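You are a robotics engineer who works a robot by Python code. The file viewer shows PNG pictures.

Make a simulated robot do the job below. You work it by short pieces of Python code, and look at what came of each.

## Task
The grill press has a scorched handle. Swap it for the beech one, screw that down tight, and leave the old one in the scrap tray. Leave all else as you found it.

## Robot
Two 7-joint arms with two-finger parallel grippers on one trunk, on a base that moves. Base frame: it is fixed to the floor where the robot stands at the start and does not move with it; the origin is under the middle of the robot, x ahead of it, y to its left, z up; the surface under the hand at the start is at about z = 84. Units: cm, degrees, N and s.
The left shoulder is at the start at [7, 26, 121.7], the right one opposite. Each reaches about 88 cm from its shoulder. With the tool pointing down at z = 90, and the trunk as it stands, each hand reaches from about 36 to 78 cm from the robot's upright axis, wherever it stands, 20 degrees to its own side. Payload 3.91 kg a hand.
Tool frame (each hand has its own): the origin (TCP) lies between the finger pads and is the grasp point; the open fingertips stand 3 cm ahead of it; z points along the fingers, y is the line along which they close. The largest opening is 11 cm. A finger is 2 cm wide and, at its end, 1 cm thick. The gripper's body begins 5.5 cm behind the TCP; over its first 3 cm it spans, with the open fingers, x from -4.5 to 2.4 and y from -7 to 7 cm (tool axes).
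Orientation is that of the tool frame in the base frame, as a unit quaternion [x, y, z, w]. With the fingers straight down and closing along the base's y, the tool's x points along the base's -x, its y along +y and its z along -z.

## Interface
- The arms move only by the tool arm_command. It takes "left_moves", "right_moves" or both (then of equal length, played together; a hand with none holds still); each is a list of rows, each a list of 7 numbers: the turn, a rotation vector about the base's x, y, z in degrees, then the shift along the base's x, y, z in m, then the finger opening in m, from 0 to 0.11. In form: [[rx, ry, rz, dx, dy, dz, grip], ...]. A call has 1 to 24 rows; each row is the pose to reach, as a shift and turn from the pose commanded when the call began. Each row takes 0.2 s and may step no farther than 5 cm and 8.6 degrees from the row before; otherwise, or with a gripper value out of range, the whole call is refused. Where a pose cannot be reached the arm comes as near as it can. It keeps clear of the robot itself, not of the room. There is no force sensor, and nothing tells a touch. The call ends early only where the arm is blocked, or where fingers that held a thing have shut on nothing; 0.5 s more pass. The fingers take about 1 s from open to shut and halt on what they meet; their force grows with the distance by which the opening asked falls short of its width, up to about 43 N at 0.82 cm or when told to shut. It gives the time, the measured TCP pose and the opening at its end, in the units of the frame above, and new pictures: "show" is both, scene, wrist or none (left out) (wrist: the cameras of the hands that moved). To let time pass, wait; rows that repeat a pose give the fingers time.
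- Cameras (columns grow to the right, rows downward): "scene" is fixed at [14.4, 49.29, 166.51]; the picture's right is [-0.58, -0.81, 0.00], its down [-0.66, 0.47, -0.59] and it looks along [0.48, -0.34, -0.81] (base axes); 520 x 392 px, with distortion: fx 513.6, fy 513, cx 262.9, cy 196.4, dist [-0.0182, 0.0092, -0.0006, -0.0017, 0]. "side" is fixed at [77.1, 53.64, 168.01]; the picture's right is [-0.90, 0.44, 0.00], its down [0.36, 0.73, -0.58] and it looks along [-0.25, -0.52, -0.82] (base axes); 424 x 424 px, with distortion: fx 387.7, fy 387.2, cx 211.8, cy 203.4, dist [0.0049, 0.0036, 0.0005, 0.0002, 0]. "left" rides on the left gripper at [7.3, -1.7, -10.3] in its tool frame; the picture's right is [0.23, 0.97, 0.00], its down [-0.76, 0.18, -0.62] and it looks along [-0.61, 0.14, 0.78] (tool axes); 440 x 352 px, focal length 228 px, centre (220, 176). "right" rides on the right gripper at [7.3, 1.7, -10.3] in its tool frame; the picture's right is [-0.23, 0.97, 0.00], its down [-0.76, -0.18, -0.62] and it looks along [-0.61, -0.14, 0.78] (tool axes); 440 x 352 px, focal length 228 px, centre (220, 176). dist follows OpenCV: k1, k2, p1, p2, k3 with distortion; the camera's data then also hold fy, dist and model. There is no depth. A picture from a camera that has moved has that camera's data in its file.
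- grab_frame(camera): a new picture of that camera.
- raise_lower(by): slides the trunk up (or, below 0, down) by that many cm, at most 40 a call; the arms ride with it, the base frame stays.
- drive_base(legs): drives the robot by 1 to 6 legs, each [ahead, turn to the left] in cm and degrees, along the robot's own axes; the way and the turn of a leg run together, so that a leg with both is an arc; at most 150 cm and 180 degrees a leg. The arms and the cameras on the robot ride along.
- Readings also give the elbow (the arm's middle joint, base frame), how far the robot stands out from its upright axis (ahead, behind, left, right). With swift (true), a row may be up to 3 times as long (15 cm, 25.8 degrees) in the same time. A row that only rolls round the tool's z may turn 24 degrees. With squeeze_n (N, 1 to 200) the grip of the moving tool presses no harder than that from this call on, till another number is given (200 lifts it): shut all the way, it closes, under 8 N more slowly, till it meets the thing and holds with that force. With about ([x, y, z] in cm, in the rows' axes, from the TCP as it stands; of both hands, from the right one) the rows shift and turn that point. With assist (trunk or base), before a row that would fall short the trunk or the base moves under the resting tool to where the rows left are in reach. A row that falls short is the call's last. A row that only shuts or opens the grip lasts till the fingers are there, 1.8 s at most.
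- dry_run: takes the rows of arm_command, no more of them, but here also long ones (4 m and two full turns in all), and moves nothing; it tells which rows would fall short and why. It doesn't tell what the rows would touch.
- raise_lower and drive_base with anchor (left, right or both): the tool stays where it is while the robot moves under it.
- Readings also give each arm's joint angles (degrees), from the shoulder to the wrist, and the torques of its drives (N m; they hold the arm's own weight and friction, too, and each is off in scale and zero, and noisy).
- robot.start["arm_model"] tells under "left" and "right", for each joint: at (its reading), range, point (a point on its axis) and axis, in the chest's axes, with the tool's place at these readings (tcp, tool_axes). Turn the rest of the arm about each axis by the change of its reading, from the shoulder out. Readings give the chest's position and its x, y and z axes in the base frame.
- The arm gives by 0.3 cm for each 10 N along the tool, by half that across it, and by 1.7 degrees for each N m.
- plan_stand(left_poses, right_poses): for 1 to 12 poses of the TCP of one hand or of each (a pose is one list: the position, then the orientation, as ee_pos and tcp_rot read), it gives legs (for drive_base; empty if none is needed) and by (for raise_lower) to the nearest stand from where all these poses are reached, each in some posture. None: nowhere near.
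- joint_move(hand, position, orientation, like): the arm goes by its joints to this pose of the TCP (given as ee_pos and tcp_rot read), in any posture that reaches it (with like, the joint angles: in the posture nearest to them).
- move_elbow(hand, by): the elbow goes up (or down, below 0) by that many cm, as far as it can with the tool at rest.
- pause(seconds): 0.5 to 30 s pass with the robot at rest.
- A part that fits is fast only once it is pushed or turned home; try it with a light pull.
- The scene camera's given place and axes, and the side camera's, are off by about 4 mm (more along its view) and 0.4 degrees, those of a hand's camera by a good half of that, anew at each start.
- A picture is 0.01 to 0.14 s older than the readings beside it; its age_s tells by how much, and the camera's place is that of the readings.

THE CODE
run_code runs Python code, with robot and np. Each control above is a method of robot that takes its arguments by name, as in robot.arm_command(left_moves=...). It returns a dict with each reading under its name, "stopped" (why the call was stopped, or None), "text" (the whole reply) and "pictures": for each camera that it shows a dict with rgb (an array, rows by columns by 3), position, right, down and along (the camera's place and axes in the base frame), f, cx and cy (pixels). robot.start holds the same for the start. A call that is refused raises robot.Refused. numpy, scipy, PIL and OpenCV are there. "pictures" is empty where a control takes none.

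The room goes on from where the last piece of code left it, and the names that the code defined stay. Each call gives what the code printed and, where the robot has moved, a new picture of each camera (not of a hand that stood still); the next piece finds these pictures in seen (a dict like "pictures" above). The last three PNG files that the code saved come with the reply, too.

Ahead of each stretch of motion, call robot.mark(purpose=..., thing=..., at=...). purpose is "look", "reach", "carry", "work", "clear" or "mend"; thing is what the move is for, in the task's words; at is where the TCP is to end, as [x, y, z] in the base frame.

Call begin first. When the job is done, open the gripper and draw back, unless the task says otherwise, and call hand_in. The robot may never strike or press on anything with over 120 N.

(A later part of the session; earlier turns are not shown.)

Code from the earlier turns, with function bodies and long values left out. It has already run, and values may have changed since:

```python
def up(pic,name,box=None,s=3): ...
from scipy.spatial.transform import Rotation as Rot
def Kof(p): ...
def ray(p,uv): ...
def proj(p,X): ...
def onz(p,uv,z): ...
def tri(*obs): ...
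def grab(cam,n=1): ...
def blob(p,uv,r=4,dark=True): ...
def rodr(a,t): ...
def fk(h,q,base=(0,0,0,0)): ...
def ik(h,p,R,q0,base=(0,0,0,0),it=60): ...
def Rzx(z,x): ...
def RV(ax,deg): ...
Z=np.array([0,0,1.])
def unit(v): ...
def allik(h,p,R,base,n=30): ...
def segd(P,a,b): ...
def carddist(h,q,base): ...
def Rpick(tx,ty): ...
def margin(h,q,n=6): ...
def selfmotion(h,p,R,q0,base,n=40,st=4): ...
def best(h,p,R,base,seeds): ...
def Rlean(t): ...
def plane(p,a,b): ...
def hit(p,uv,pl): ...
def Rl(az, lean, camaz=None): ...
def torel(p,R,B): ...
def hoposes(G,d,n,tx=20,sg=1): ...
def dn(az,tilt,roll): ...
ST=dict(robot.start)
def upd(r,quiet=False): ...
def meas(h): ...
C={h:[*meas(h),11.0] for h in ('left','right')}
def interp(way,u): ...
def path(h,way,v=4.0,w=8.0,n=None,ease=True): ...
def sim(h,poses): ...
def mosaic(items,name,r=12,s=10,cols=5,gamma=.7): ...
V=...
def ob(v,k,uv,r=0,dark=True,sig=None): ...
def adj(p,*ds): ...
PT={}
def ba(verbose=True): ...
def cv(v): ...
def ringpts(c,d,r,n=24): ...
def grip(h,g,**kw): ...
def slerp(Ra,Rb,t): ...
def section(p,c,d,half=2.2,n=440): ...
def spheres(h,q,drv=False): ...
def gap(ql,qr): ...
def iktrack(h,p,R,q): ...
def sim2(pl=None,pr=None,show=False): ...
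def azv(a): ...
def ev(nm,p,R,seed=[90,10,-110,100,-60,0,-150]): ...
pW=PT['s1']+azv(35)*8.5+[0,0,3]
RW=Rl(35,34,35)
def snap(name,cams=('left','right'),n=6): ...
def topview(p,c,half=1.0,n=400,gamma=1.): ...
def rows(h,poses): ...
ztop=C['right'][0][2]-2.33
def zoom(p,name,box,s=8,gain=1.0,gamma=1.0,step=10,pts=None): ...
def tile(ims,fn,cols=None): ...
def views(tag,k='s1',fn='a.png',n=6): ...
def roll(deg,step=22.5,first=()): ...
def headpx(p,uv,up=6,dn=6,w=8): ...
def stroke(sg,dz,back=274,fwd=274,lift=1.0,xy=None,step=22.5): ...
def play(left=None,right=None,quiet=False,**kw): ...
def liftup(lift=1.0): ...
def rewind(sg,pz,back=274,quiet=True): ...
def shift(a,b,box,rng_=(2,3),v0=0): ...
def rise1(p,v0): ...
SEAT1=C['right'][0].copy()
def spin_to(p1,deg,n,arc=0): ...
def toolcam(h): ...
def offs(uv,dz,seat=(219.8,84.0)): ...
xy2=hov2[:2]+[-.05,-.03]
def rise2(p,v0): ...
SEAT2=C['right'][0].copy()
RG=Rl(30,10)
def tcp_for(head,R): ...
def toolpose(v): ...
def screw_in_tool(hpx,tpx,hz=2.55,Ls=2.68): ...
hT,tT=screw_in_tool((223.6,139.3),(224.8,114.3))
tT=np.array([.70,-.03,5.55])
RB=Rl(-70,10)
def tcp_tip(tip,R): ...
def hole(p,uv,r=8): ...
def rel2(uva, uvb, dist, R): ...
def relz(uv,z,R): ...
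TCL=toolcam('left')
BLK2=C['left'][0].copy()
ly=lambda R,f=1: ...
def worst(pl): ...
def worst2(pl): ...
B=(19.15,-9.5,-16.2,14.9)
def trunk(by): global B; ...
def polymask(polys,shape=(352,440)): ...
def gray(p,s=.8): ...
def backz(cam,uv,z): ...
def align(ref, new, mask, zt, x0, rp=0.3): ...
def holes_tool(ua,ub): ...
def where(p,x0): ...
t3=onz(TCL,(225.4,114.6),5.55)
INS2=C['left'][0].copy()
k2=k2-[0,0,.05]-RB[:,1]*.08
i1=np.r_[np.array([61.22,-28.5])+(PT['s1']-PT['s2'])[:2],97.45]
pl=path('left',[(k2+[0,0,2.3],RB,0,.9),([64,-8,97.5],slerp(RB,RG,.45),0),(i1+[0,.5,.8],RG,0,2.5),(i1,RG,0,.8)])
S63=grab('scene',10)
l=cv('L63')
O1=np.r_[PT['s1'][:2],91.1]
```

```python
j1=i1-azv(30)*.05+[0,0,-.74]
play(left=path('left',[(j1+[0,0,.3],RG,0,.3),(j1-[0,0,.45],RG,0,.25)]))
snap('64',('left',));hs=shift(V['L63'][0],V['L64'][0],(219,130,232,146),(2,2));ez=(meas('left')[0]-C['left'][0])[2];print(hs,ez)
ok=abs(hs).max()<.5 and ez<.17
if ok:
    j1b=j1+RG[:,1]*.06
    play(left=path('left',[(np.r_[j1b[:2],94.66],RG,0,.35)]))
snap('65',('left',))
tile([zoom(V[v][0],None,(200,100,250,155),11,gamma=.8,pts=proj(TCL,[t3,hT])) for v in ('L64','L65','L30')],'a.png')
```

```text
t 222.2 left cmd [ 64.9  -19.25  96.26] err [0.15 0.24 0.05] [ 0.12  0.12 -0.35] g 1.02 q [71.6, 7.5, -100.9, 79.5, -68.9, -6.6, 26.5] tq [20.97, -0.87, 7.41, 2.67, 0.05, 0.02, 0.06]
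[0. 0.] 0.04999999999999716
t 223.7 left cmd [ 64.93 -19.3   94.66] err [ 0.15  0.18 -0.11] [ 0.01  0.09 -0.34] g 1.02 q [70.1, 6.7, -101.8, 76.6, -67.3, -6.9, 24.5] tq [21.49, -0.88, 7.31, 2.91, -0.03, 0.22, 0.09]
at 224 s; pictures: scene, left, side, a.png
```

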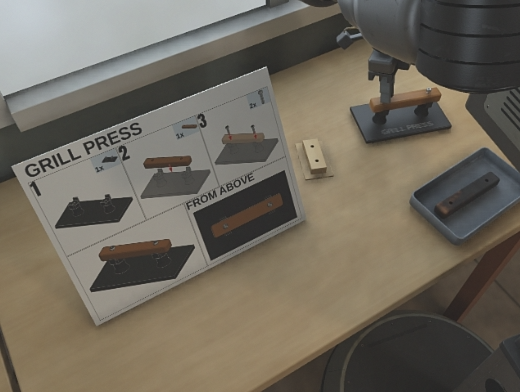

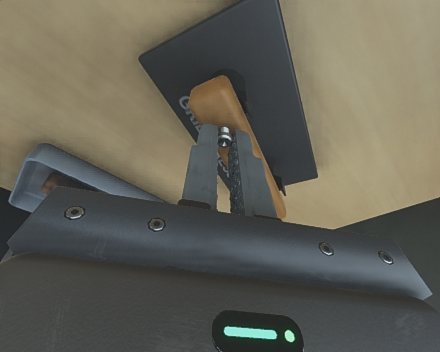

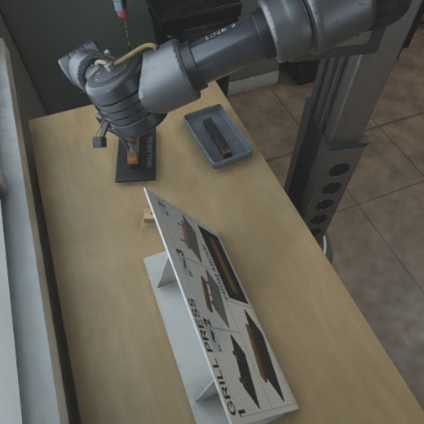

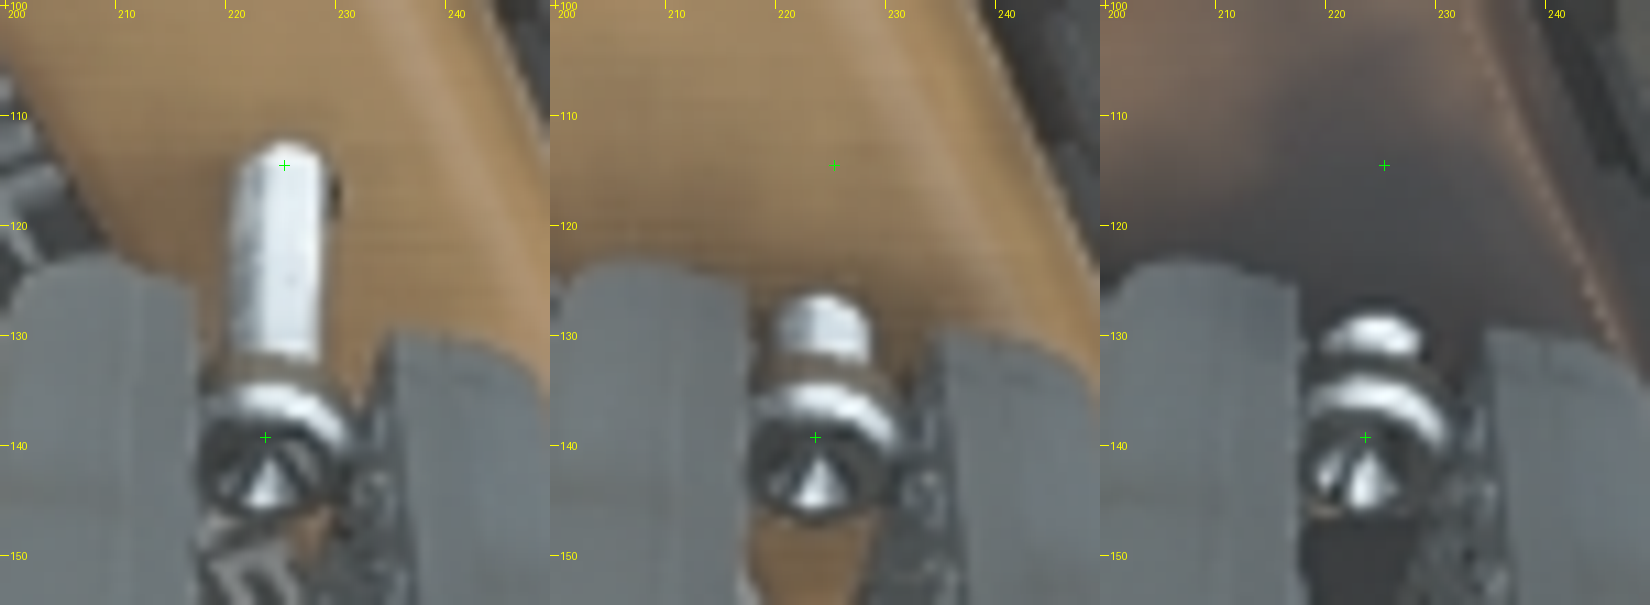

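```python
robot.mark(purpose='clear',thing='screw',at=pW.tolist())
grip('left',2.4);snap('66',('left',));c4=C['left'][0].copy()
pW2=pW+[0,-.1,0]
pl=path('left',[(c4+[.2,.1,2],RG,2.8,1.1),(pW2+[-1,-.7,.8],slerp(RG,RW,.85),4.6,2.2),(pW2,RW,5,1.5)],w=6)
hov2=np.r_[xy2,ztop+.48+1.6]
pr=path('right',[(hov2+[-.4,-1,1.2],None,0,3),(hov2,None,0,1)]);sim2(pl,pr)
robot.mark(purpose='carry',thing='screwdriver',at=hov2.tolist())
play(left=pl,right=pr)
views('67','s2')
tile([zoom(V[v][0],None,(205,115,245,155),14,gamma=.8) for v in ('L29','L66')]+[zoom(V['L67'][0],None,(190,150,230,190),14,gamma=.7)],'b.png')
```

```text
t 224.5 left cmd [ 64.93 -19.3   94.66] err [ 0.16  0.15 -0.13] [ 0.12  0.12 -0.35] g 2.41 q [70.0, 6.6, -101.8, 76.5, -67.3, -6.8, 24.4] tq [21.8, -0.83, 7.32, 3.15, -0.06, 0.12, 0.09]
10 rows; err 0.01 marginL 20 marginR 1 card 14.0 gap 14.2 [  73.   13. -114.   57.  -52.   34.   11.] [ 102.    5. -122.  106.  -57.    4. -159.]
every row is in reach
t 227.8 left cmd [ 71.95 -14.33  94.46] err [ 0.09  0.19 -0.02] [-0.32  0.18  0.02] g 5.08 q [68.7, 11.8, -101.0, 50.0, -64.9, 27.8, -0.1] tq [23.95, 0.36, 5.83, 1.79, -0.22, 0.51, 0.1]
t 227.8 right cmd [ 61.24 -28.4  109.56] err [0.07 0.14 0.05] [-0.22  0.06 -0.38] g 2.91 q [104.2, 3.0, -125.2, 105.9, -53.5, 4.9, -157.9] tq [22.53, 1.16, 7.14, -1.19, -0.28, -0.11, -0.18]
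at 228 s; pictures: scene, right, left, side, a.png, b.png
```

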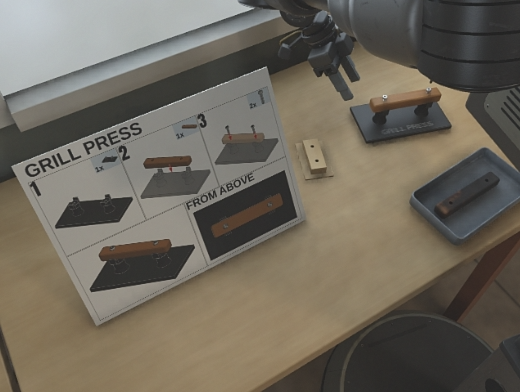

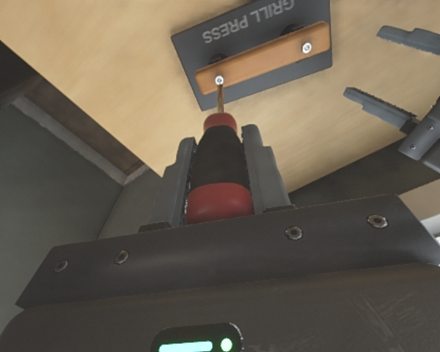

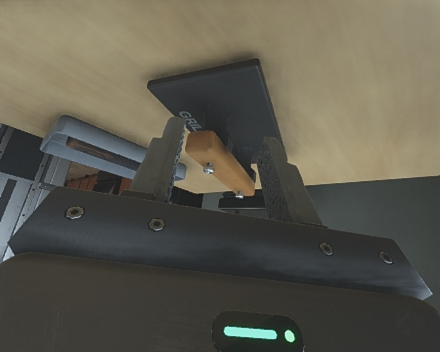

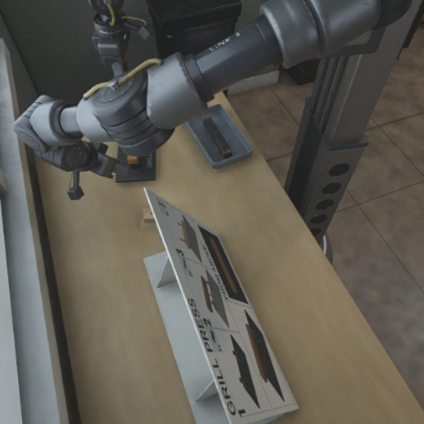

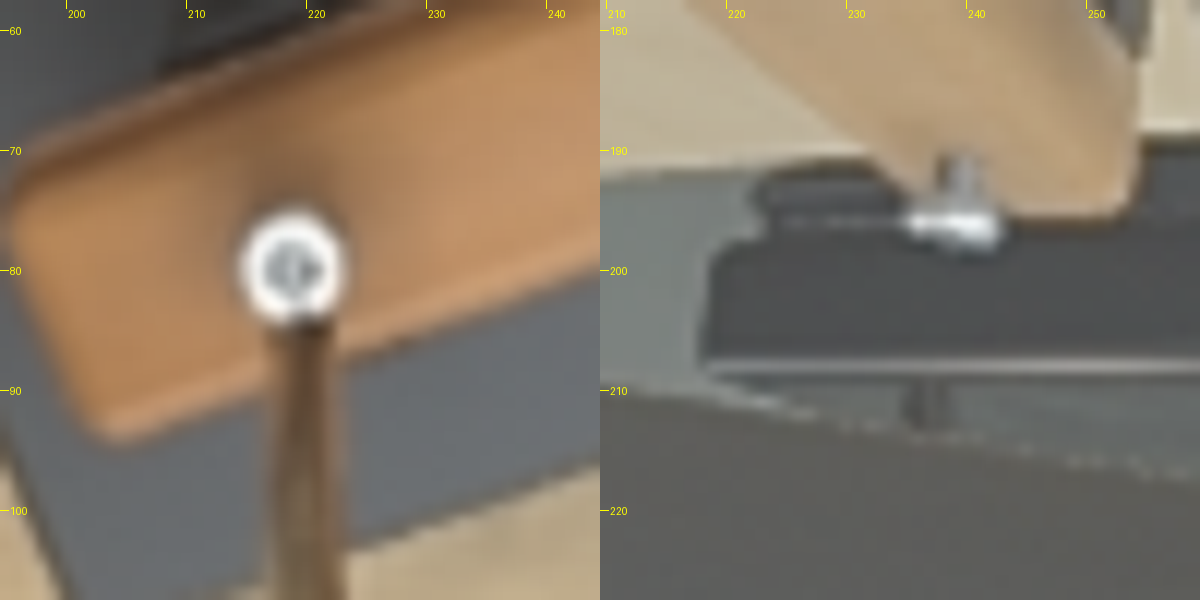

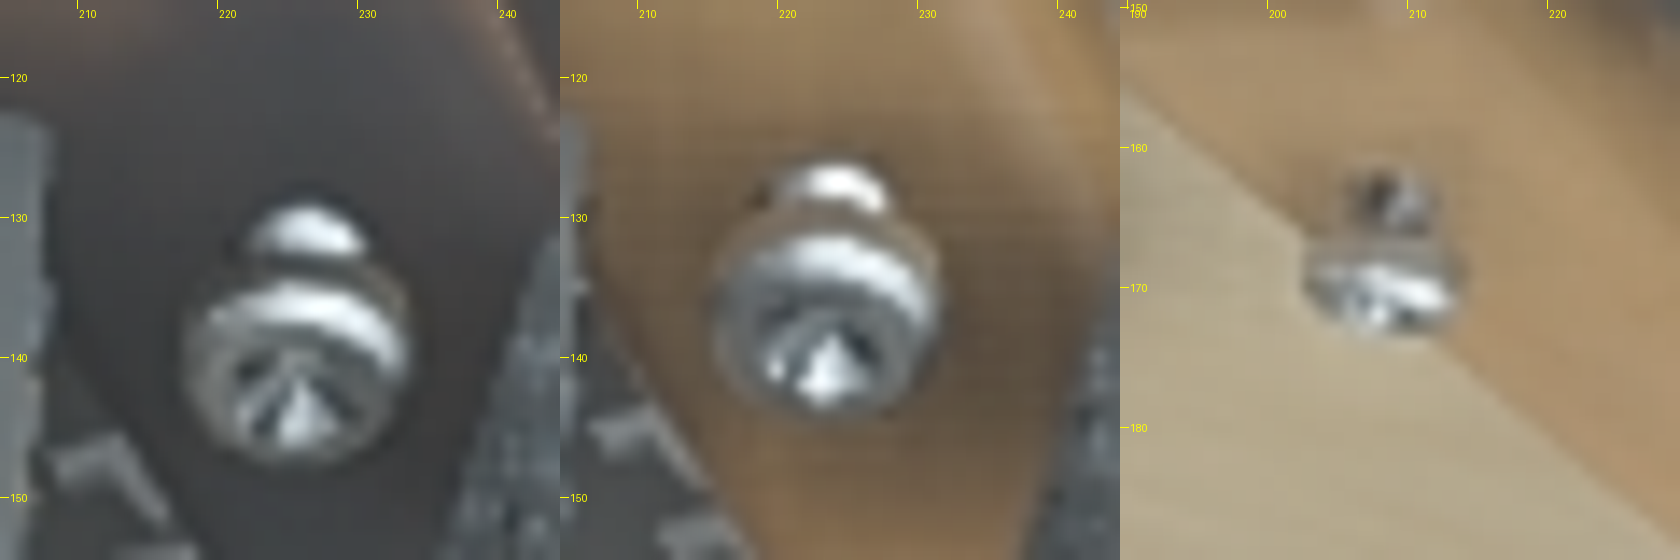

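```python
o_=offs((218.9,79.9),1.98);print(o_)
xy2b=xy2+o_[:2]*.85;zs=SEAT2[2]+.03
robot.mark(purpose='work',thing='screw',at=[*xy2b,zs])
play(right=path('right',[([*xy2b,zs+.9],None,0,.8),([*xy2b,zs],None,0,.35)]))
views('68','s2','b.png',10)
assert (meas('right')[0]-C['right'][0])[2]<.6
play(right=roll(-295,20,(6,14,24,36)))
views('69','s2',n=10)
```

```text
[ 0.026 -0.152  0.   ]
t 229.3 right cmd [ 61.26 -28.53 107.32] err [0.11 0.22 0.45] [-0.36 -0.03 -0.35] g 2.91 q [102.6, 2.2, -127.4, 104.3, -51.8, 3.8, -158.6] tq [18.88, 0.68, 5.36, -1.43, 0.02, -0.19, -0.23]
t 233.3 right cmd [ 61.26 -28.53 107.32] err [-0.09  0.12  0.31] [-0.07 -0.14 -0.06] g 2.91 q [91.2, 8.0, -109.6, 102.2, -70.9, -2.9, 130.5] tq [20.39, 0.39, 6.36, -0.34, -0.22, -0.22, -0.2]
at 233 s; pictures: scene, right, side, b.png, a.png
```

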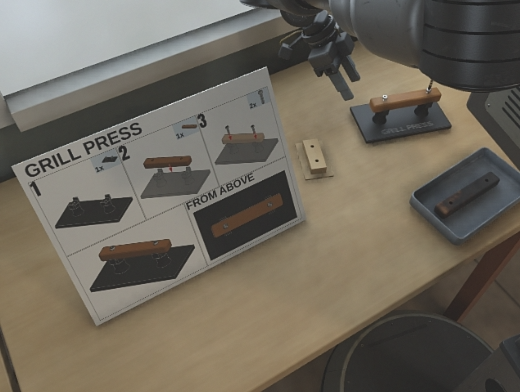

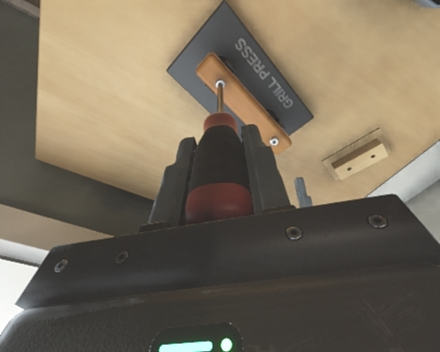

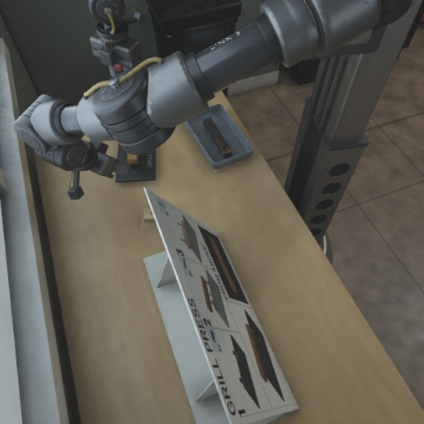

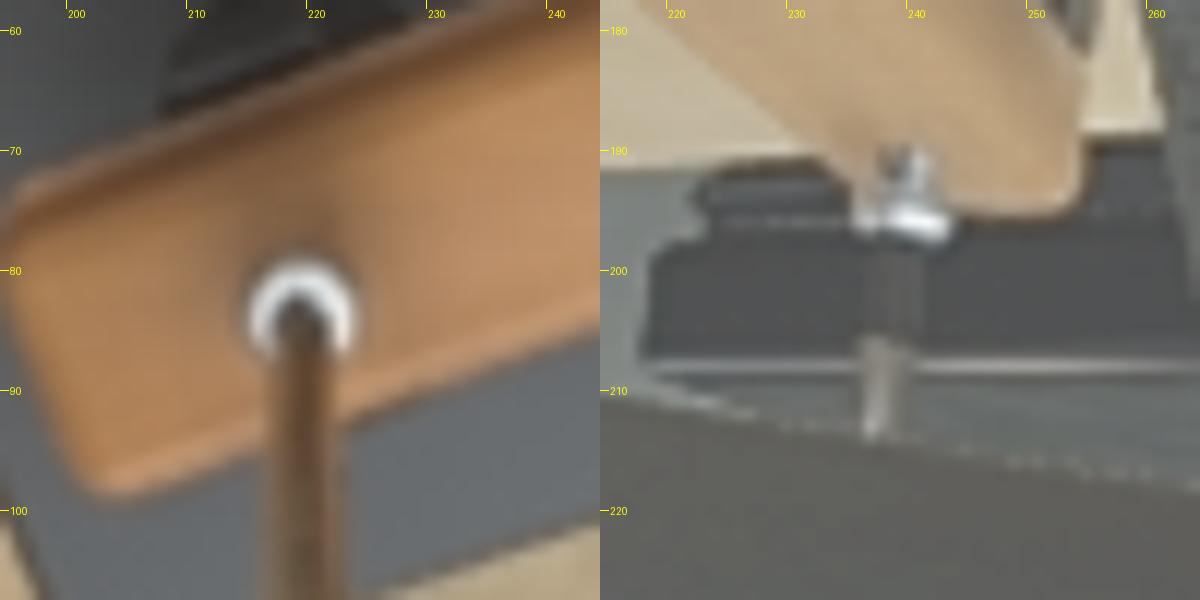

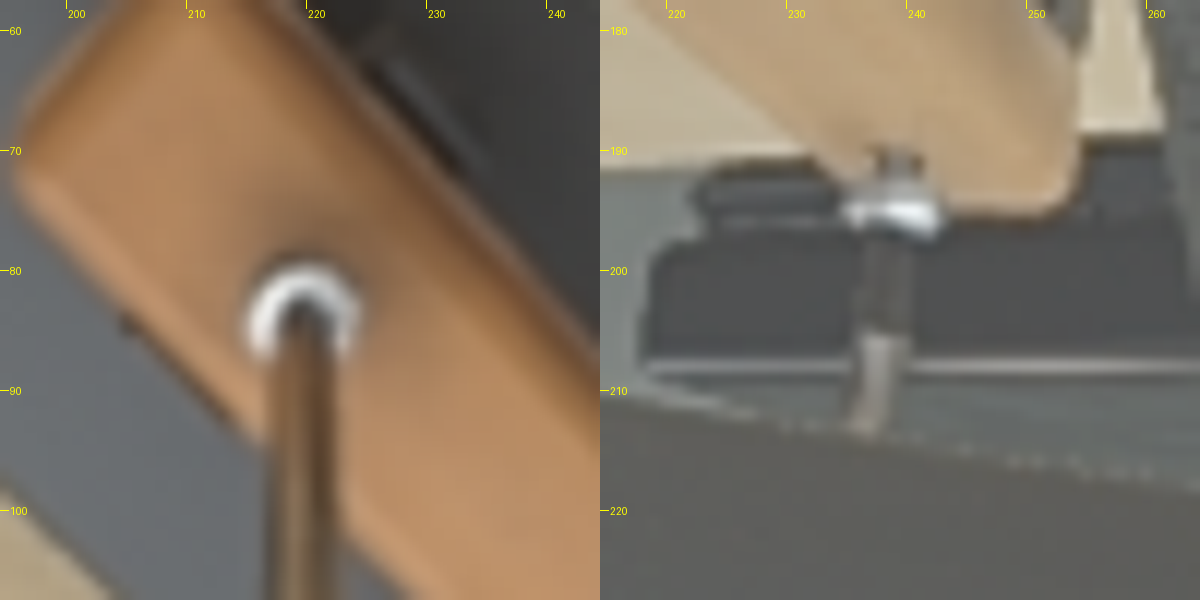

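```python
def sink2(p,v0):
    ref=V['L69'][0];a=shift(ref,p,(244,160,258,191));a2=shift(ref,p,(183,128,222,158));a3=shift(ref,p,(140,50,275,100));c=shift(ref,p,(235,194,245,199),(2,2),v0=v0);b=shift(ref,p,(235,202,241,207),(2,2),v0=v0)
    return (c-a)[1].round(2),(b-a)[1].round(2),a,a2,a3
last=0;hist=[V['L69'][0]]
for i in range(4):
    stroke(-1,-.075)
    p=grab('left',10);hist.append(p);m=sink2(p,round(last-.5));print(i+2,m);dv=m[0]-last;last=m[0]
    if dv>-.12 or abs(m[3]).max()>1.5 or (meas('right')[0]-C['right'][0])[2]>.6: break
tile([zoom(p,None,(228,183,250,215),12,gamma=.6) for p in hist],'a.png')
```

```text
t 240.1 right cmd [ 61.26 -28.53 107.24] err [-0.03  0.17  0.23] [-0.33  0.25 -0.28] g 2.91 q [91.4, 7.8, -109.6, 101.9, -71.1, -2.4, 130.5] tq [19.36, 0.15, 7.56, -0.68, 0.38, -0.24, -0.2]
2 (np.float64(-0.6), np.float64(-0.9), array([-0.1,  0. ]), array([0. , 0.1]), array([-0.1,  0.2]))
t 246.9 right cmd [ 61.26 -28.53 107.17] err [-0.    0.03  0.32] [-0.14  0.07 -0.17] g 2.91 q [91.2, 8.1, -109.5, 102.0, -71.0, -2.7, 130.2] tq [19.49, 1.12, 7.12, -0.78, 0.31, -0.41, -0.26]
3 (np.float64(-1.1), np.float64(-1.1), array([-0.1,  0.2]), array([0. , 0.3]), array([-0.1,  0.6]))
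t 253.7 right cmd [ 61.26 -28.53 107.09] err [-0.13  0.08  0.29] [-0.33 -0.11 -0.28] g 2.91 q [90.9, 8.0, -109.6, 102.0, -71.0, -3.2, 130.5] tq [18.94, 0.11, 6.02, -0.52, -0.07, -0.27, -0.19]
4 (np.float64(-1.6), np.float64(-1.9), array([0.1, 0.1]), array([0.3, 0.2]), array([0.3, 0.3]))
t 260.5 right cmd [ 61.26 -28.53 107.02] err [0.06 0.2  0.19] [-0.43 -0.15 -0.28] g 2.91 q [91.9, 7.7, -110.7, 102.2, -69.9, -2.5, 130.9] tq [19.84, 0.72, 6.76, -1.4, 0.05, -0.45, -0.17]
5 (np.float64(-2.1), np.float64(-2.1), array([0.3, 0. ]), array([0.5, 0.2]), array([0.6, 0.2]))
at 260 s; pictures: scene, side, a.png
```

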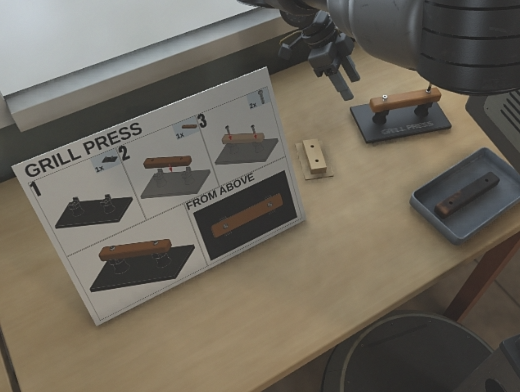

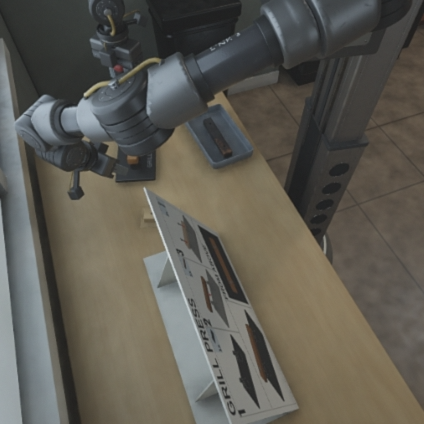

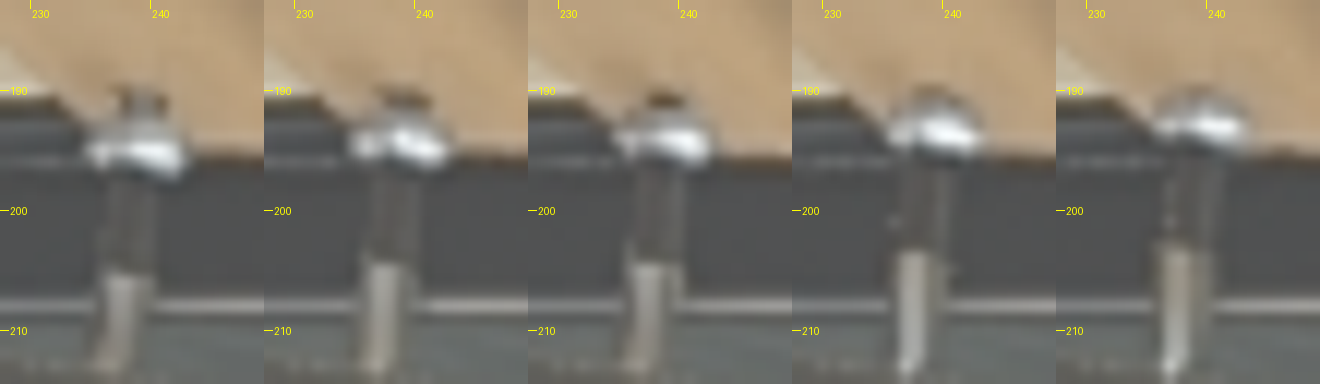

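```python
S2STATE=(C['right'][0].copy(),C['right'][1].copy());L2ref=hist[-1]
hov1=np.r_[SEAT1[:2]+[.0,-.11],ztop+.48+1.6]
robot.mark(purpose='carry',thing='screwdriver',at=hov1.tolist())
def transit(hov,deg,lift=1.5):
    p,R,g=C['right'];ps=[(p+[0,0,lift*.4],R,g),(p+[0,0,lift*.85],R,g),(p+[0,0,lift],R,g)]
    sv=C['right'];C['right']=list(ps[-1]);ps+=spin_to(hov,deg,16,.8);C['right']=sv
    t=robot.dry_run(right_moves=rows('right',ps))['text'];print(t);assert 'every row' in t
    play(right=ps,swift=True)
transit(hov1,295)
views('70','s1')
```

```text
every row is in reach
t 264.7 right cmd [ 65.   -19.2  109.56] err [-0.09  0.12 -0.04] [-0.31  0.19 -0.35] g 2.91 q [105.2, -12.3, -127.1, 91.0, -49.7, 14.4, -154.3] tq [21.9, 3.43, 6.74, -2.57, -0.15, -0.21, -0.12]
at 265 s; pictures: scene, right, side, a.png
```

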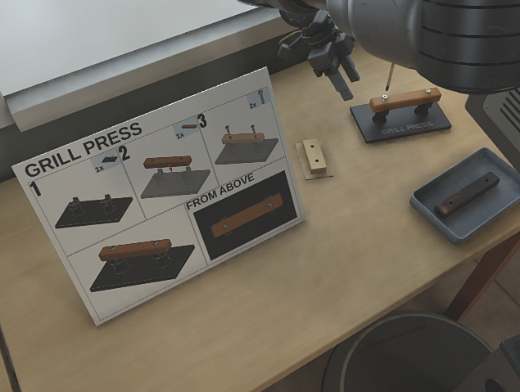

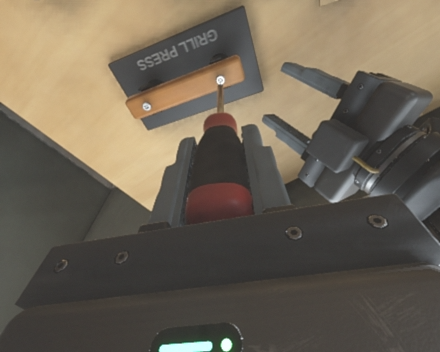

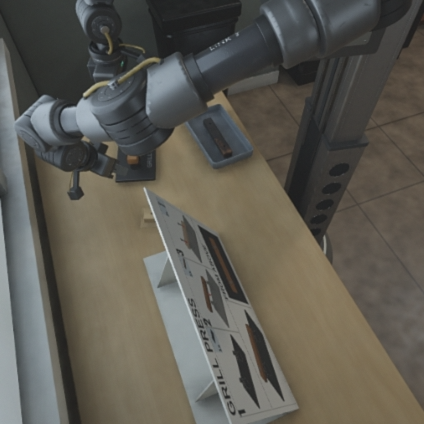

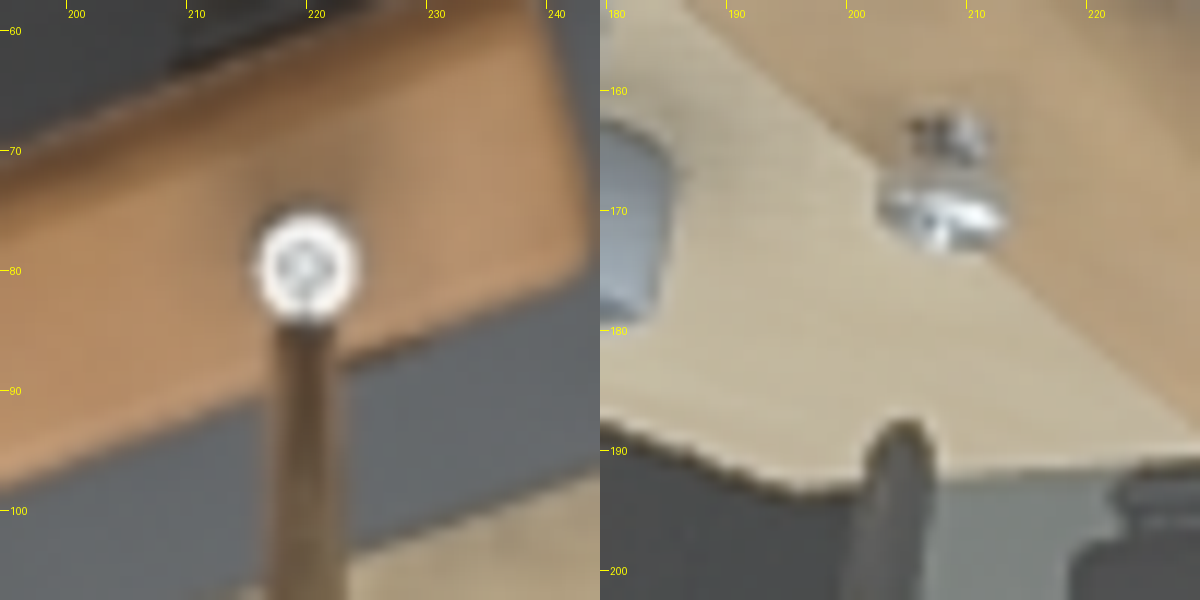

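```python
o_=offs((220.1,79.7),1.9);print(o_)
xy1b=hov1[:2]+o_[:2]*.6;zs=107.3
robot.mark(purpose='work',thing='screw',at=[*xy1b,zs])
play(right=path('right',[([*xy1b,zs+.9],None,0,.8),([*xy1b,zs],None,0,.35)]))
views('71','s1','b.png',10)
assert (meas('right')[0]-C['right'][0])[2]<.6
play(right=roll(-295,20,(6,14,24,36)))
def sink1(p,v0):
    ref=V['L71'][0];a=shift(ref,p,(183,128,222,158));a3=shift(ref,p,(140,50,275,100));c=shift(ref,p,(206,167,214,174),(2,2),v0=v0);b=shift(ref,p,(201,179,210,188),(2,2),v0=v0)
    return (c-a)[1].round(2),(b-a)[1].round(2),a,a3
p=grab('left',10);hist=[V['L71'][0],p];m=sink1(p,-1);print(1,m);last=m[0]
for i in range(4):
    if last>-.2 and i>0: break
    stroke(-1,-.075)
    p=grab('left',10);hist.append(p);m=sink1(p,round(last-.7));print(i+2,m);dv=m[0]-last;last=m[0]
    if dv>-.25 or abs(m[2]).max()>1.5 or (meas('right')[0]-C['right'][0])[2]>.6: break
tile([zoom(p,None,(197,155,220,190),12,gamma=.7) for p in hist],'a.png')
```

```text
[ 0.085 -0.017  0.   ]
t 266.1 right cmd [ 65.05 -19.21 107.3 ] err [-0.03  0.16  0.5 ] [-0.36 -0.03 -0.13] g 2.91 q [103.1, -12.9, -128.4, 89.6, -49.0, 12.9, -155.2] tq [17.26, 2.05, 5.27, -2.14, 0.38, -0.17, -0.26]
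t 270.0 right cmd [ 65.05 -19.21 107.3 ] err [0.11 0.06 0.15] [-0.14  0.07 -0.17] g 2.91 q [91.2, -7.2, -109.8, 85.3, -70.5, 2.8, 129.7] tq [17.98, 0.6, 5.73, -0.66, 0.28, -0.12, -0.25]
1 (np.float64(-0.8), np.float64(-1.9), array([-0.6, -0.5]), array([-0.8, -0.6]))
t 276.9 right cmd [ 65.05 -19.21 107.22] err [-0.02  0.17  0.19] [-0.18 -0.18 -0.28] g 2.91 q [91.2, -7.2, -109.8, 85.4, -70.5, 2.7, 129.9] tq [18.65, 0.5, 6.99, -0.95, 0.46, -0.51, -0.15]
2 (np.float64(-1.4), np.float64(-2.4), array([-0.2,  0. ]), array([-0.2,  0.1]))
t 283.6 right cmd [ 65.05 -19.21 107.15] err [-0.05  0.18  0.34] [-0.43 -0.15 -0.28] g 2.91 q [91.8, -7.2, -109.8, 86.0, -70.5, 2.9, 130.5] tq [19.5, -0.41, 7.07, -1.8, 0.64, -0.39, -0.22]
3 (np.float64(-2.0), np.float64(-3.2), array([0.2, 0.5]), array([0.3, 0.6]))
t 290.2 right cmd [ 65.05 -19.21 107.07] err [-0.06  0.07  0.2 ] [-0.22 -0.07  0.09] g 2.91 q [90.7, -7.0, -109.4, 85.1, -70.8, 2.2, 129.2] tq [19.54, 0.34, 6.58, -1.23, 0.37, -0.46, -0.17]
4 (np.float64(-2.8), np.float64(-3.9), array([0., 0.]), array([0. , 0.1]))
t 296.9 right cmd [ 65.05 -19.21 107.  ] err [0.12 0.17 0.38] [-0.43  0.22 -0.06] g 2.91 q [90.9, -7.4, -109.7, 84.9, -70.8, 2.7, 129.4] tq [19.01, 0.62, 6.62, -1.53, 0.63, -0.35, -0.16]
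5 (np.float64(-3.6), np.float64(-4.6), array([-0.2,  0.1]), array([-0.3,  0.2]))
at 297 s; pictures: scene, right, side, b.png, a.png
```

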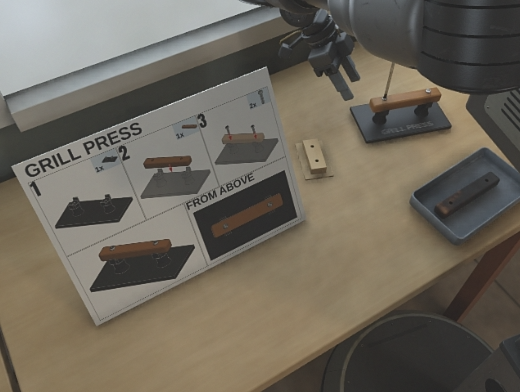

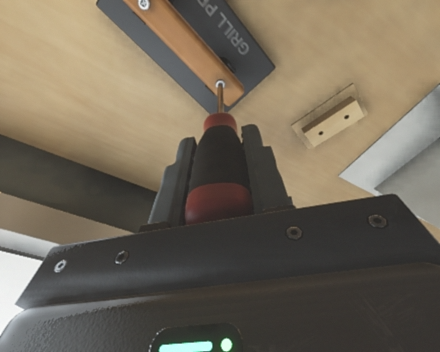

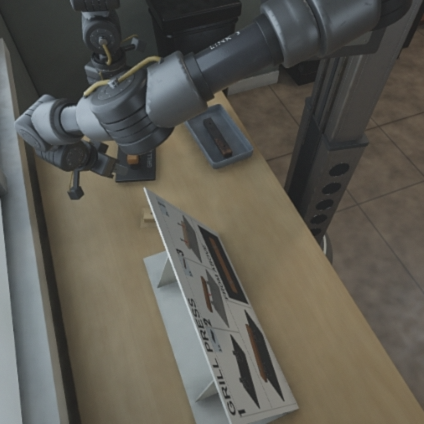

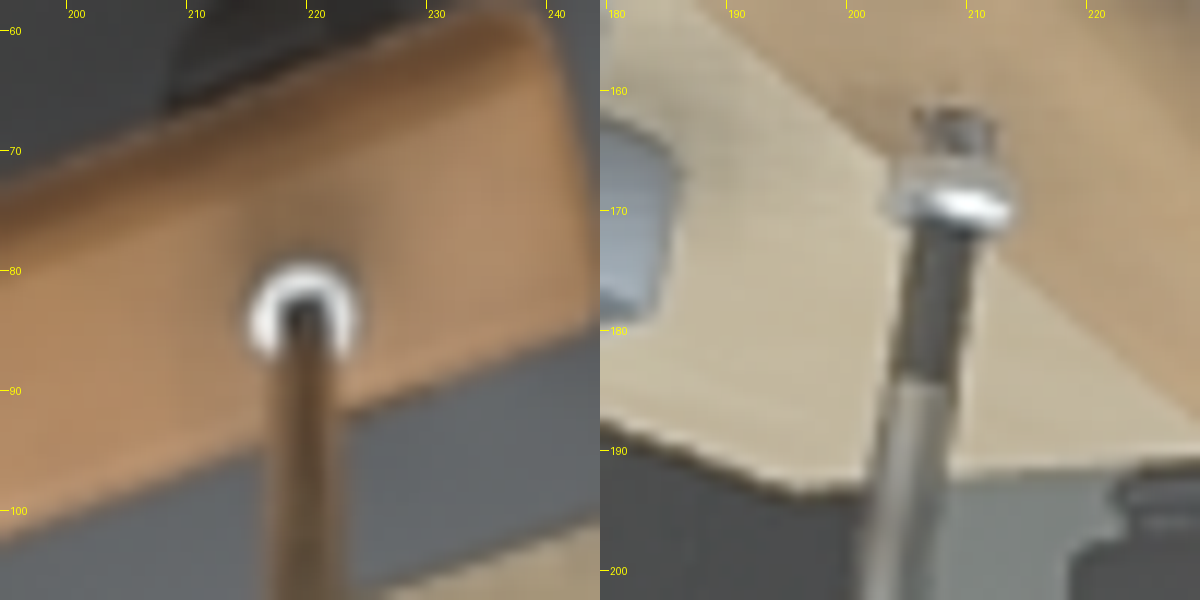

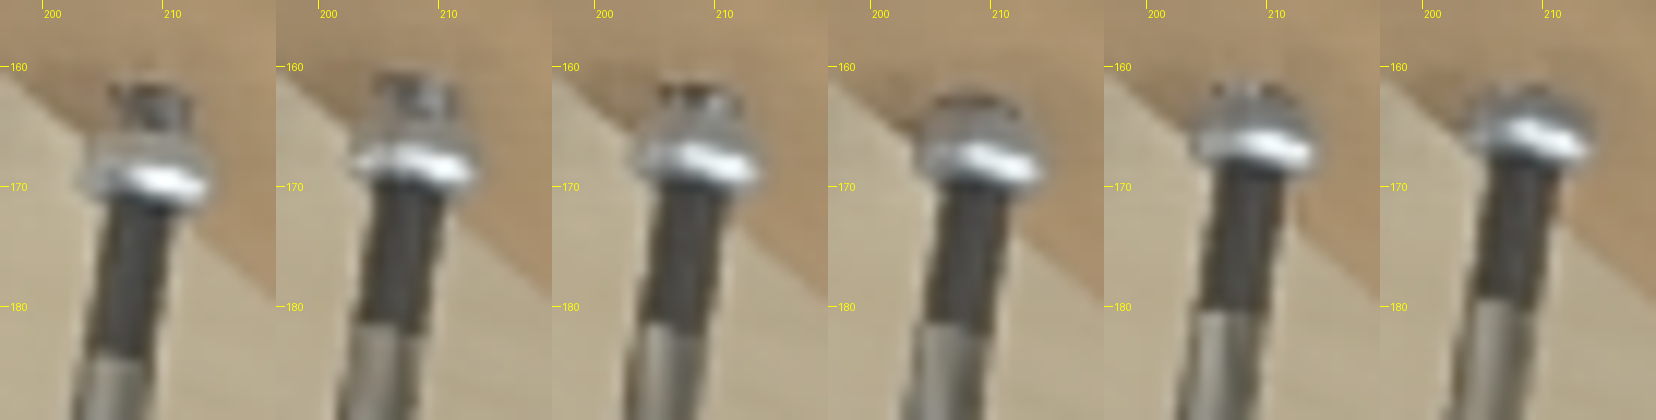

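```python
stroke(-1,-.1)
p=grab('left',10);print(6,sink1(p,-4))
def state(sink,v0):
    p=grab('left',8);pm,Rm=meas('right');e=np.degrees(Rot.from_matrix(Rm@C['right'][1].T).as_rotvec());m=sink(p,v0)
    print('   q7 %.0f tq7 %.2f yawerr %.2f zerr %.2f g %.2f'%(ST['right_joint angles'][6],ST['right_joint torques'][6],e[2],(pm-C['right'][0])[2],ST['right_grip_width']),m);return ST['right_joint torques'][6]+.2,e[2],m,p
t_,y_,m,p=state(sink1,-4);hist=[p]
if abs(t_)<.15:
    stroke(-1,-.4,fwd=100,step=18);tot=100
    t_,y_,m,p=state(sink1,-4);hist.append(p)
    while abs(t_)<.17 and tot<275 and abs(m[3]).max()<2:
        play(right=roll(-25,12.5),quiet=True);tot+=25;t_,y_,m,p=state(sink1,-5)
    hist.append(p);print(tot)
views('72','s1','b.png')
```

```text
t 303.7 right cmd [ 65.05 -19.21 106.9 ] err [0.   0.19 0.49] [-0.29  0.14 -0.38] g 2.91 q [90.2, -6.9, -108.6, 84.9, -71.7, 1.8, 129.2] tq [19.0, -0.55, 6.98, -1.07, 0.38, -0.28, -0.17]
6 (np.float64(-4.3), np.float64(-5.4), array([-0.2,  0. ]), array([-0.3,  0.1]))
   q7 129 tq7 -0.17 yawerr -0.38 zerr 0.49 g 2.91 (np.float64(-4.3), np.float64(-5.4), array([-0.2,  0. ]), array([-0.3,  0.1]))
t 309.0 right cmd [ 65.05 -19.21 106.5 ] err [0.02 0.29 0.63] [-0.61  0.07 -0.04] g 2.91 q [89.9, -7.3, -108.4, 84.0, -72.2, 2.0, -45.6] tq [15.48, 0.35, 5.6, -0.81, 0.81, -0.14, -0.19]
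   q7 -46 tq7 -0.19 yawerr -0.04 zerr 0.63 g 2.91 (np.float64(-4.6), np.float64(-5.6), array([ 0.2, -0.3]), array([ 0.2, -0.5]))
   q7 -20 tq7 -0.19 yawerr -0.04 zerr 0.73 g 2.91 (np.float64(-4.7), np.float64(-5.4), array([ 0.1, -0.3]), array([ 0.1, -0.5]))
   q7 5 tq7 -0.16 yawerr -0.00 zerr 0.65 g 2.91 (np.float64(-4.7), np.float64(-5.8), array([ 0.4, -0.3]), array([ 0.4, -0.5]))
   q7 30 tq7 -0.16 yawerr -0.31 zerr 0.64 g 2.91 (np.float64(-4.7), np.float64(-5.8), array([ 0.1, -0.3]), array([ 0.1, -0.4]))
   q7 55 tq7 -0.16 yawerr -0.06 zerr 0.63 g 2.91 (np.float64(-4.6), np.float64(-5.4), array([0.1, 0.3]), array([0.3, 0.1]))
   q7 80 tq7 0.08 yawerr 0.27 zerr 0.62 g 2.91 (np.float64(-4.8), np.float64(-5.7), array([1. , 0.2]), array([1.1, 0. ]))
225
at 313 s; pictures: scene, right, side, b.png
```

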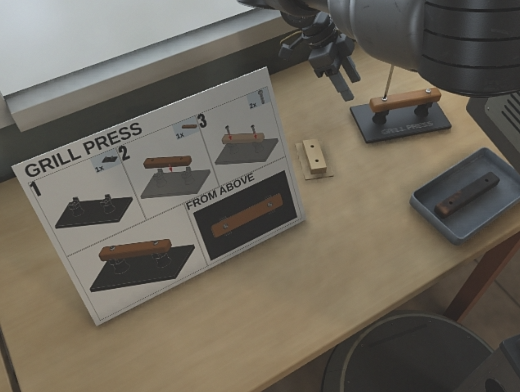

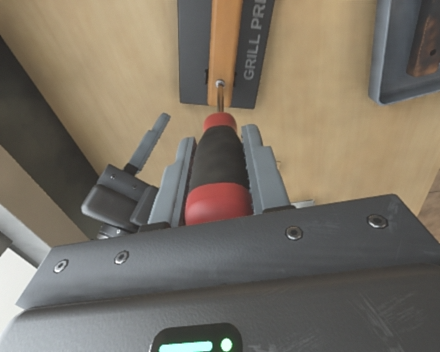

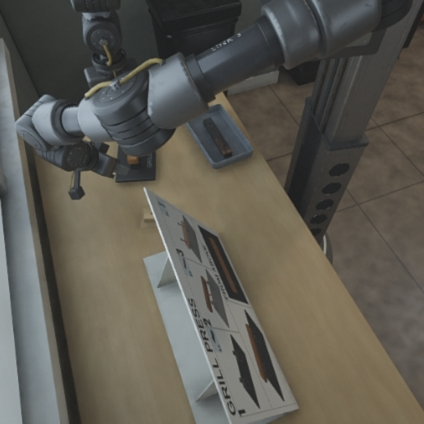

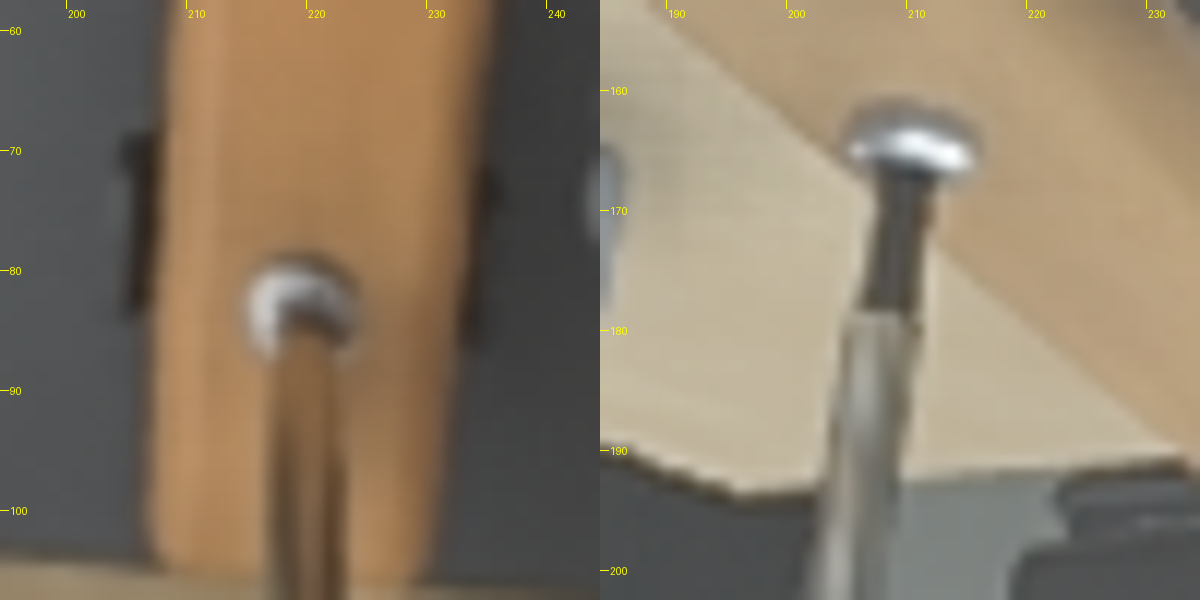

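```python
def pressmove():
    s=grab('scene',10);return shift(S63,s,(345,102,358,112),(4,4)),shift(S63,s,(358,134,375,147),(4,4)),shift(S63,s,(440,118,456,133),(4,4))
print(pressmove(),shift(V['L71'][0],V['L72'][0],(40,110,120,165)))
R72=V['R72'][0]
play(right=roll(-7,7),quiet=True);t_,y_,m,p=state(sink1,-5);print(pressmove())
R73=grab('right',8)
tile([zoom(q,None,(175,60,265,225),5,gamma=.7) for q in (V['R71'][0],R72,R73)],'a.png')
```

```text
(array([-0.1,  0. ]), array([-0.1, -0.1]), array([0., 0.])) [0.3 0.1]
   q7 86 tq7 0.21 yawerr 0.70 zerr 0.62 g 2.91 (np.float64(-4.8), np.float64(-5.7), array([ 0.2, -0.3]), array([ 0.2, -0.5]))
(array([-0.1,  0. ]), array([-0.1, -0.1]), array([0., 0.]))
at 314 s; pictures: scene, right, side, a.png
```

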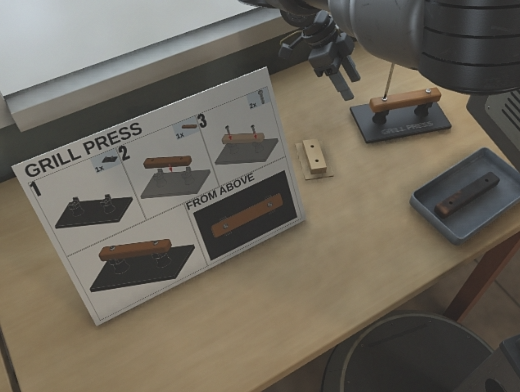

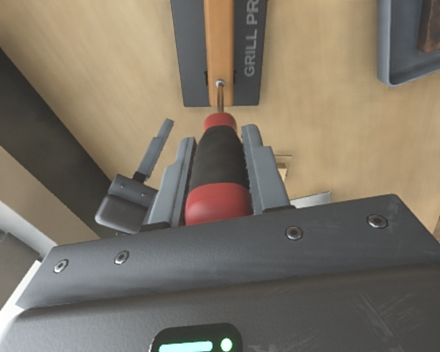

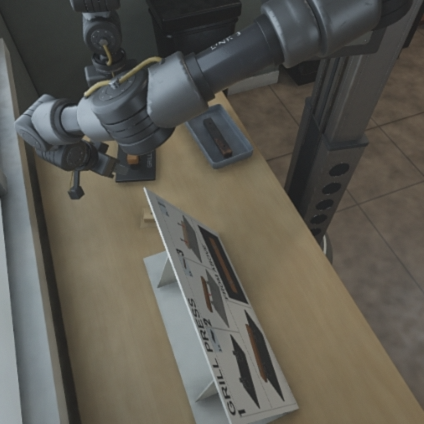

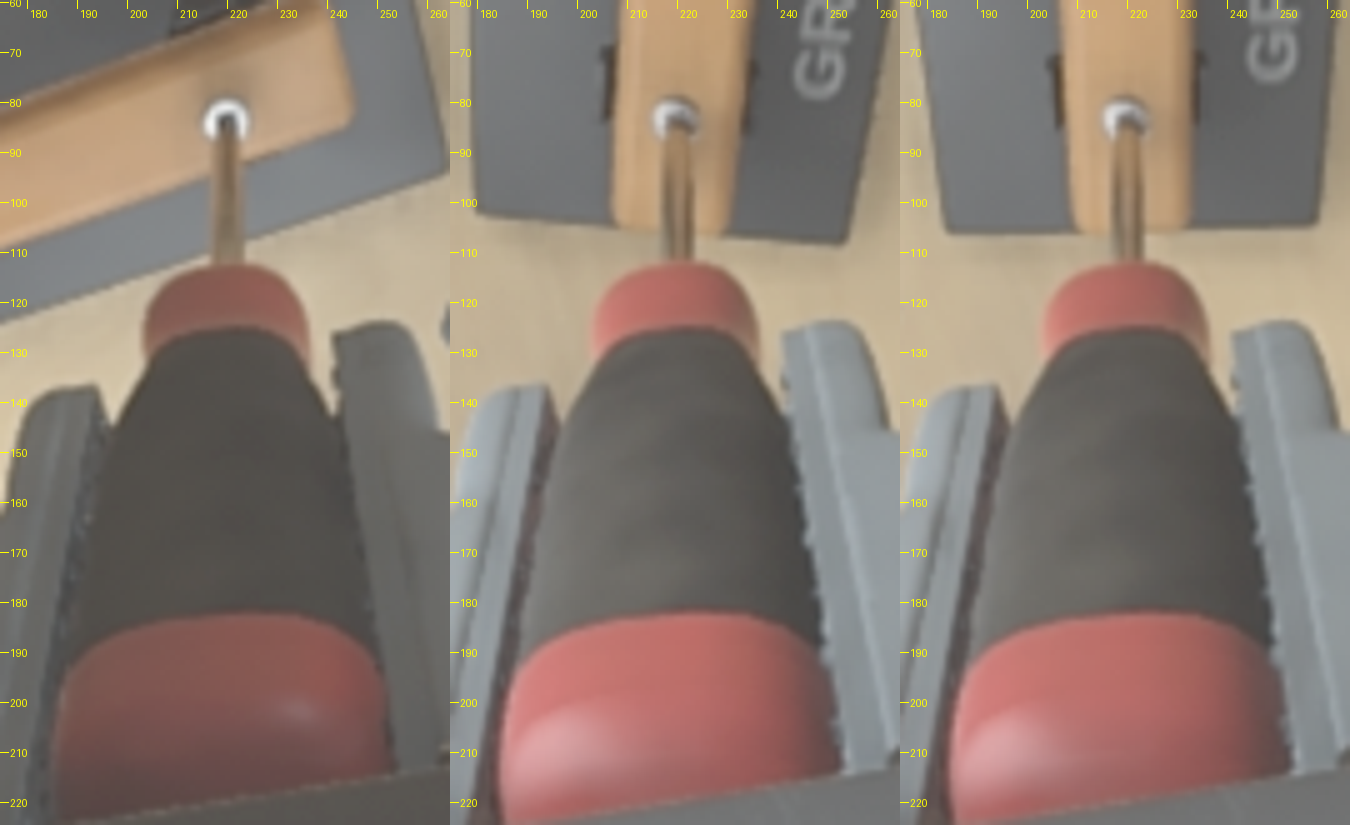

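```python
def finish(sink,v0,target=.8,maxn=6):
    prev=None
    for i in range(maxn):
        p,R,g=C['right'];play(right=[(p-[0,0,.2 if i==0 else 0],RV(Z,-6)@R,g)],quiet=True);t_,y_,m,p=state(sink,v0);pm=pressmove();print('      press',pm)
        if t_>target or np.abs(pm).max()>.7 or ST['right_grip_width']>3.0 or (prev is not None and (t_<prev[0]-.02 or m[1]>prev[1]+.7)): break
        prev=(t_,m[1])
finish(sink1,-5)
R74=grab('right',8)
tile([zoom(q,None,(175,60,265,225),5,gamma=.7) for q in (R73,R74)],'a.png')
```

```text
q7 94 tq7 0.30 yawerr 0.49 zerr 0.82 g 2.91 (np.float64(-5.1), np.float64(-6.1), array([ 0.2, -0.7]), array([ 0.2, -0.9]))
      press (array([-0.1,  0. ]), array([-0.1, -0.1]), array([0., 0.]))
   q7 99 tq7 0.25 yawerr 0.73 zerr 0.82 g 2.91 (np.float64(-4.8), np.float64(-5.6), array([ 0.2, -0.4]), array([ 0.3, -0.5]))
      press (array([-0.1,  0. ]), array([-0.1, -0.1]), array([0., 0.]))
at 315 s; pictures: scene, right, side, a.png
```

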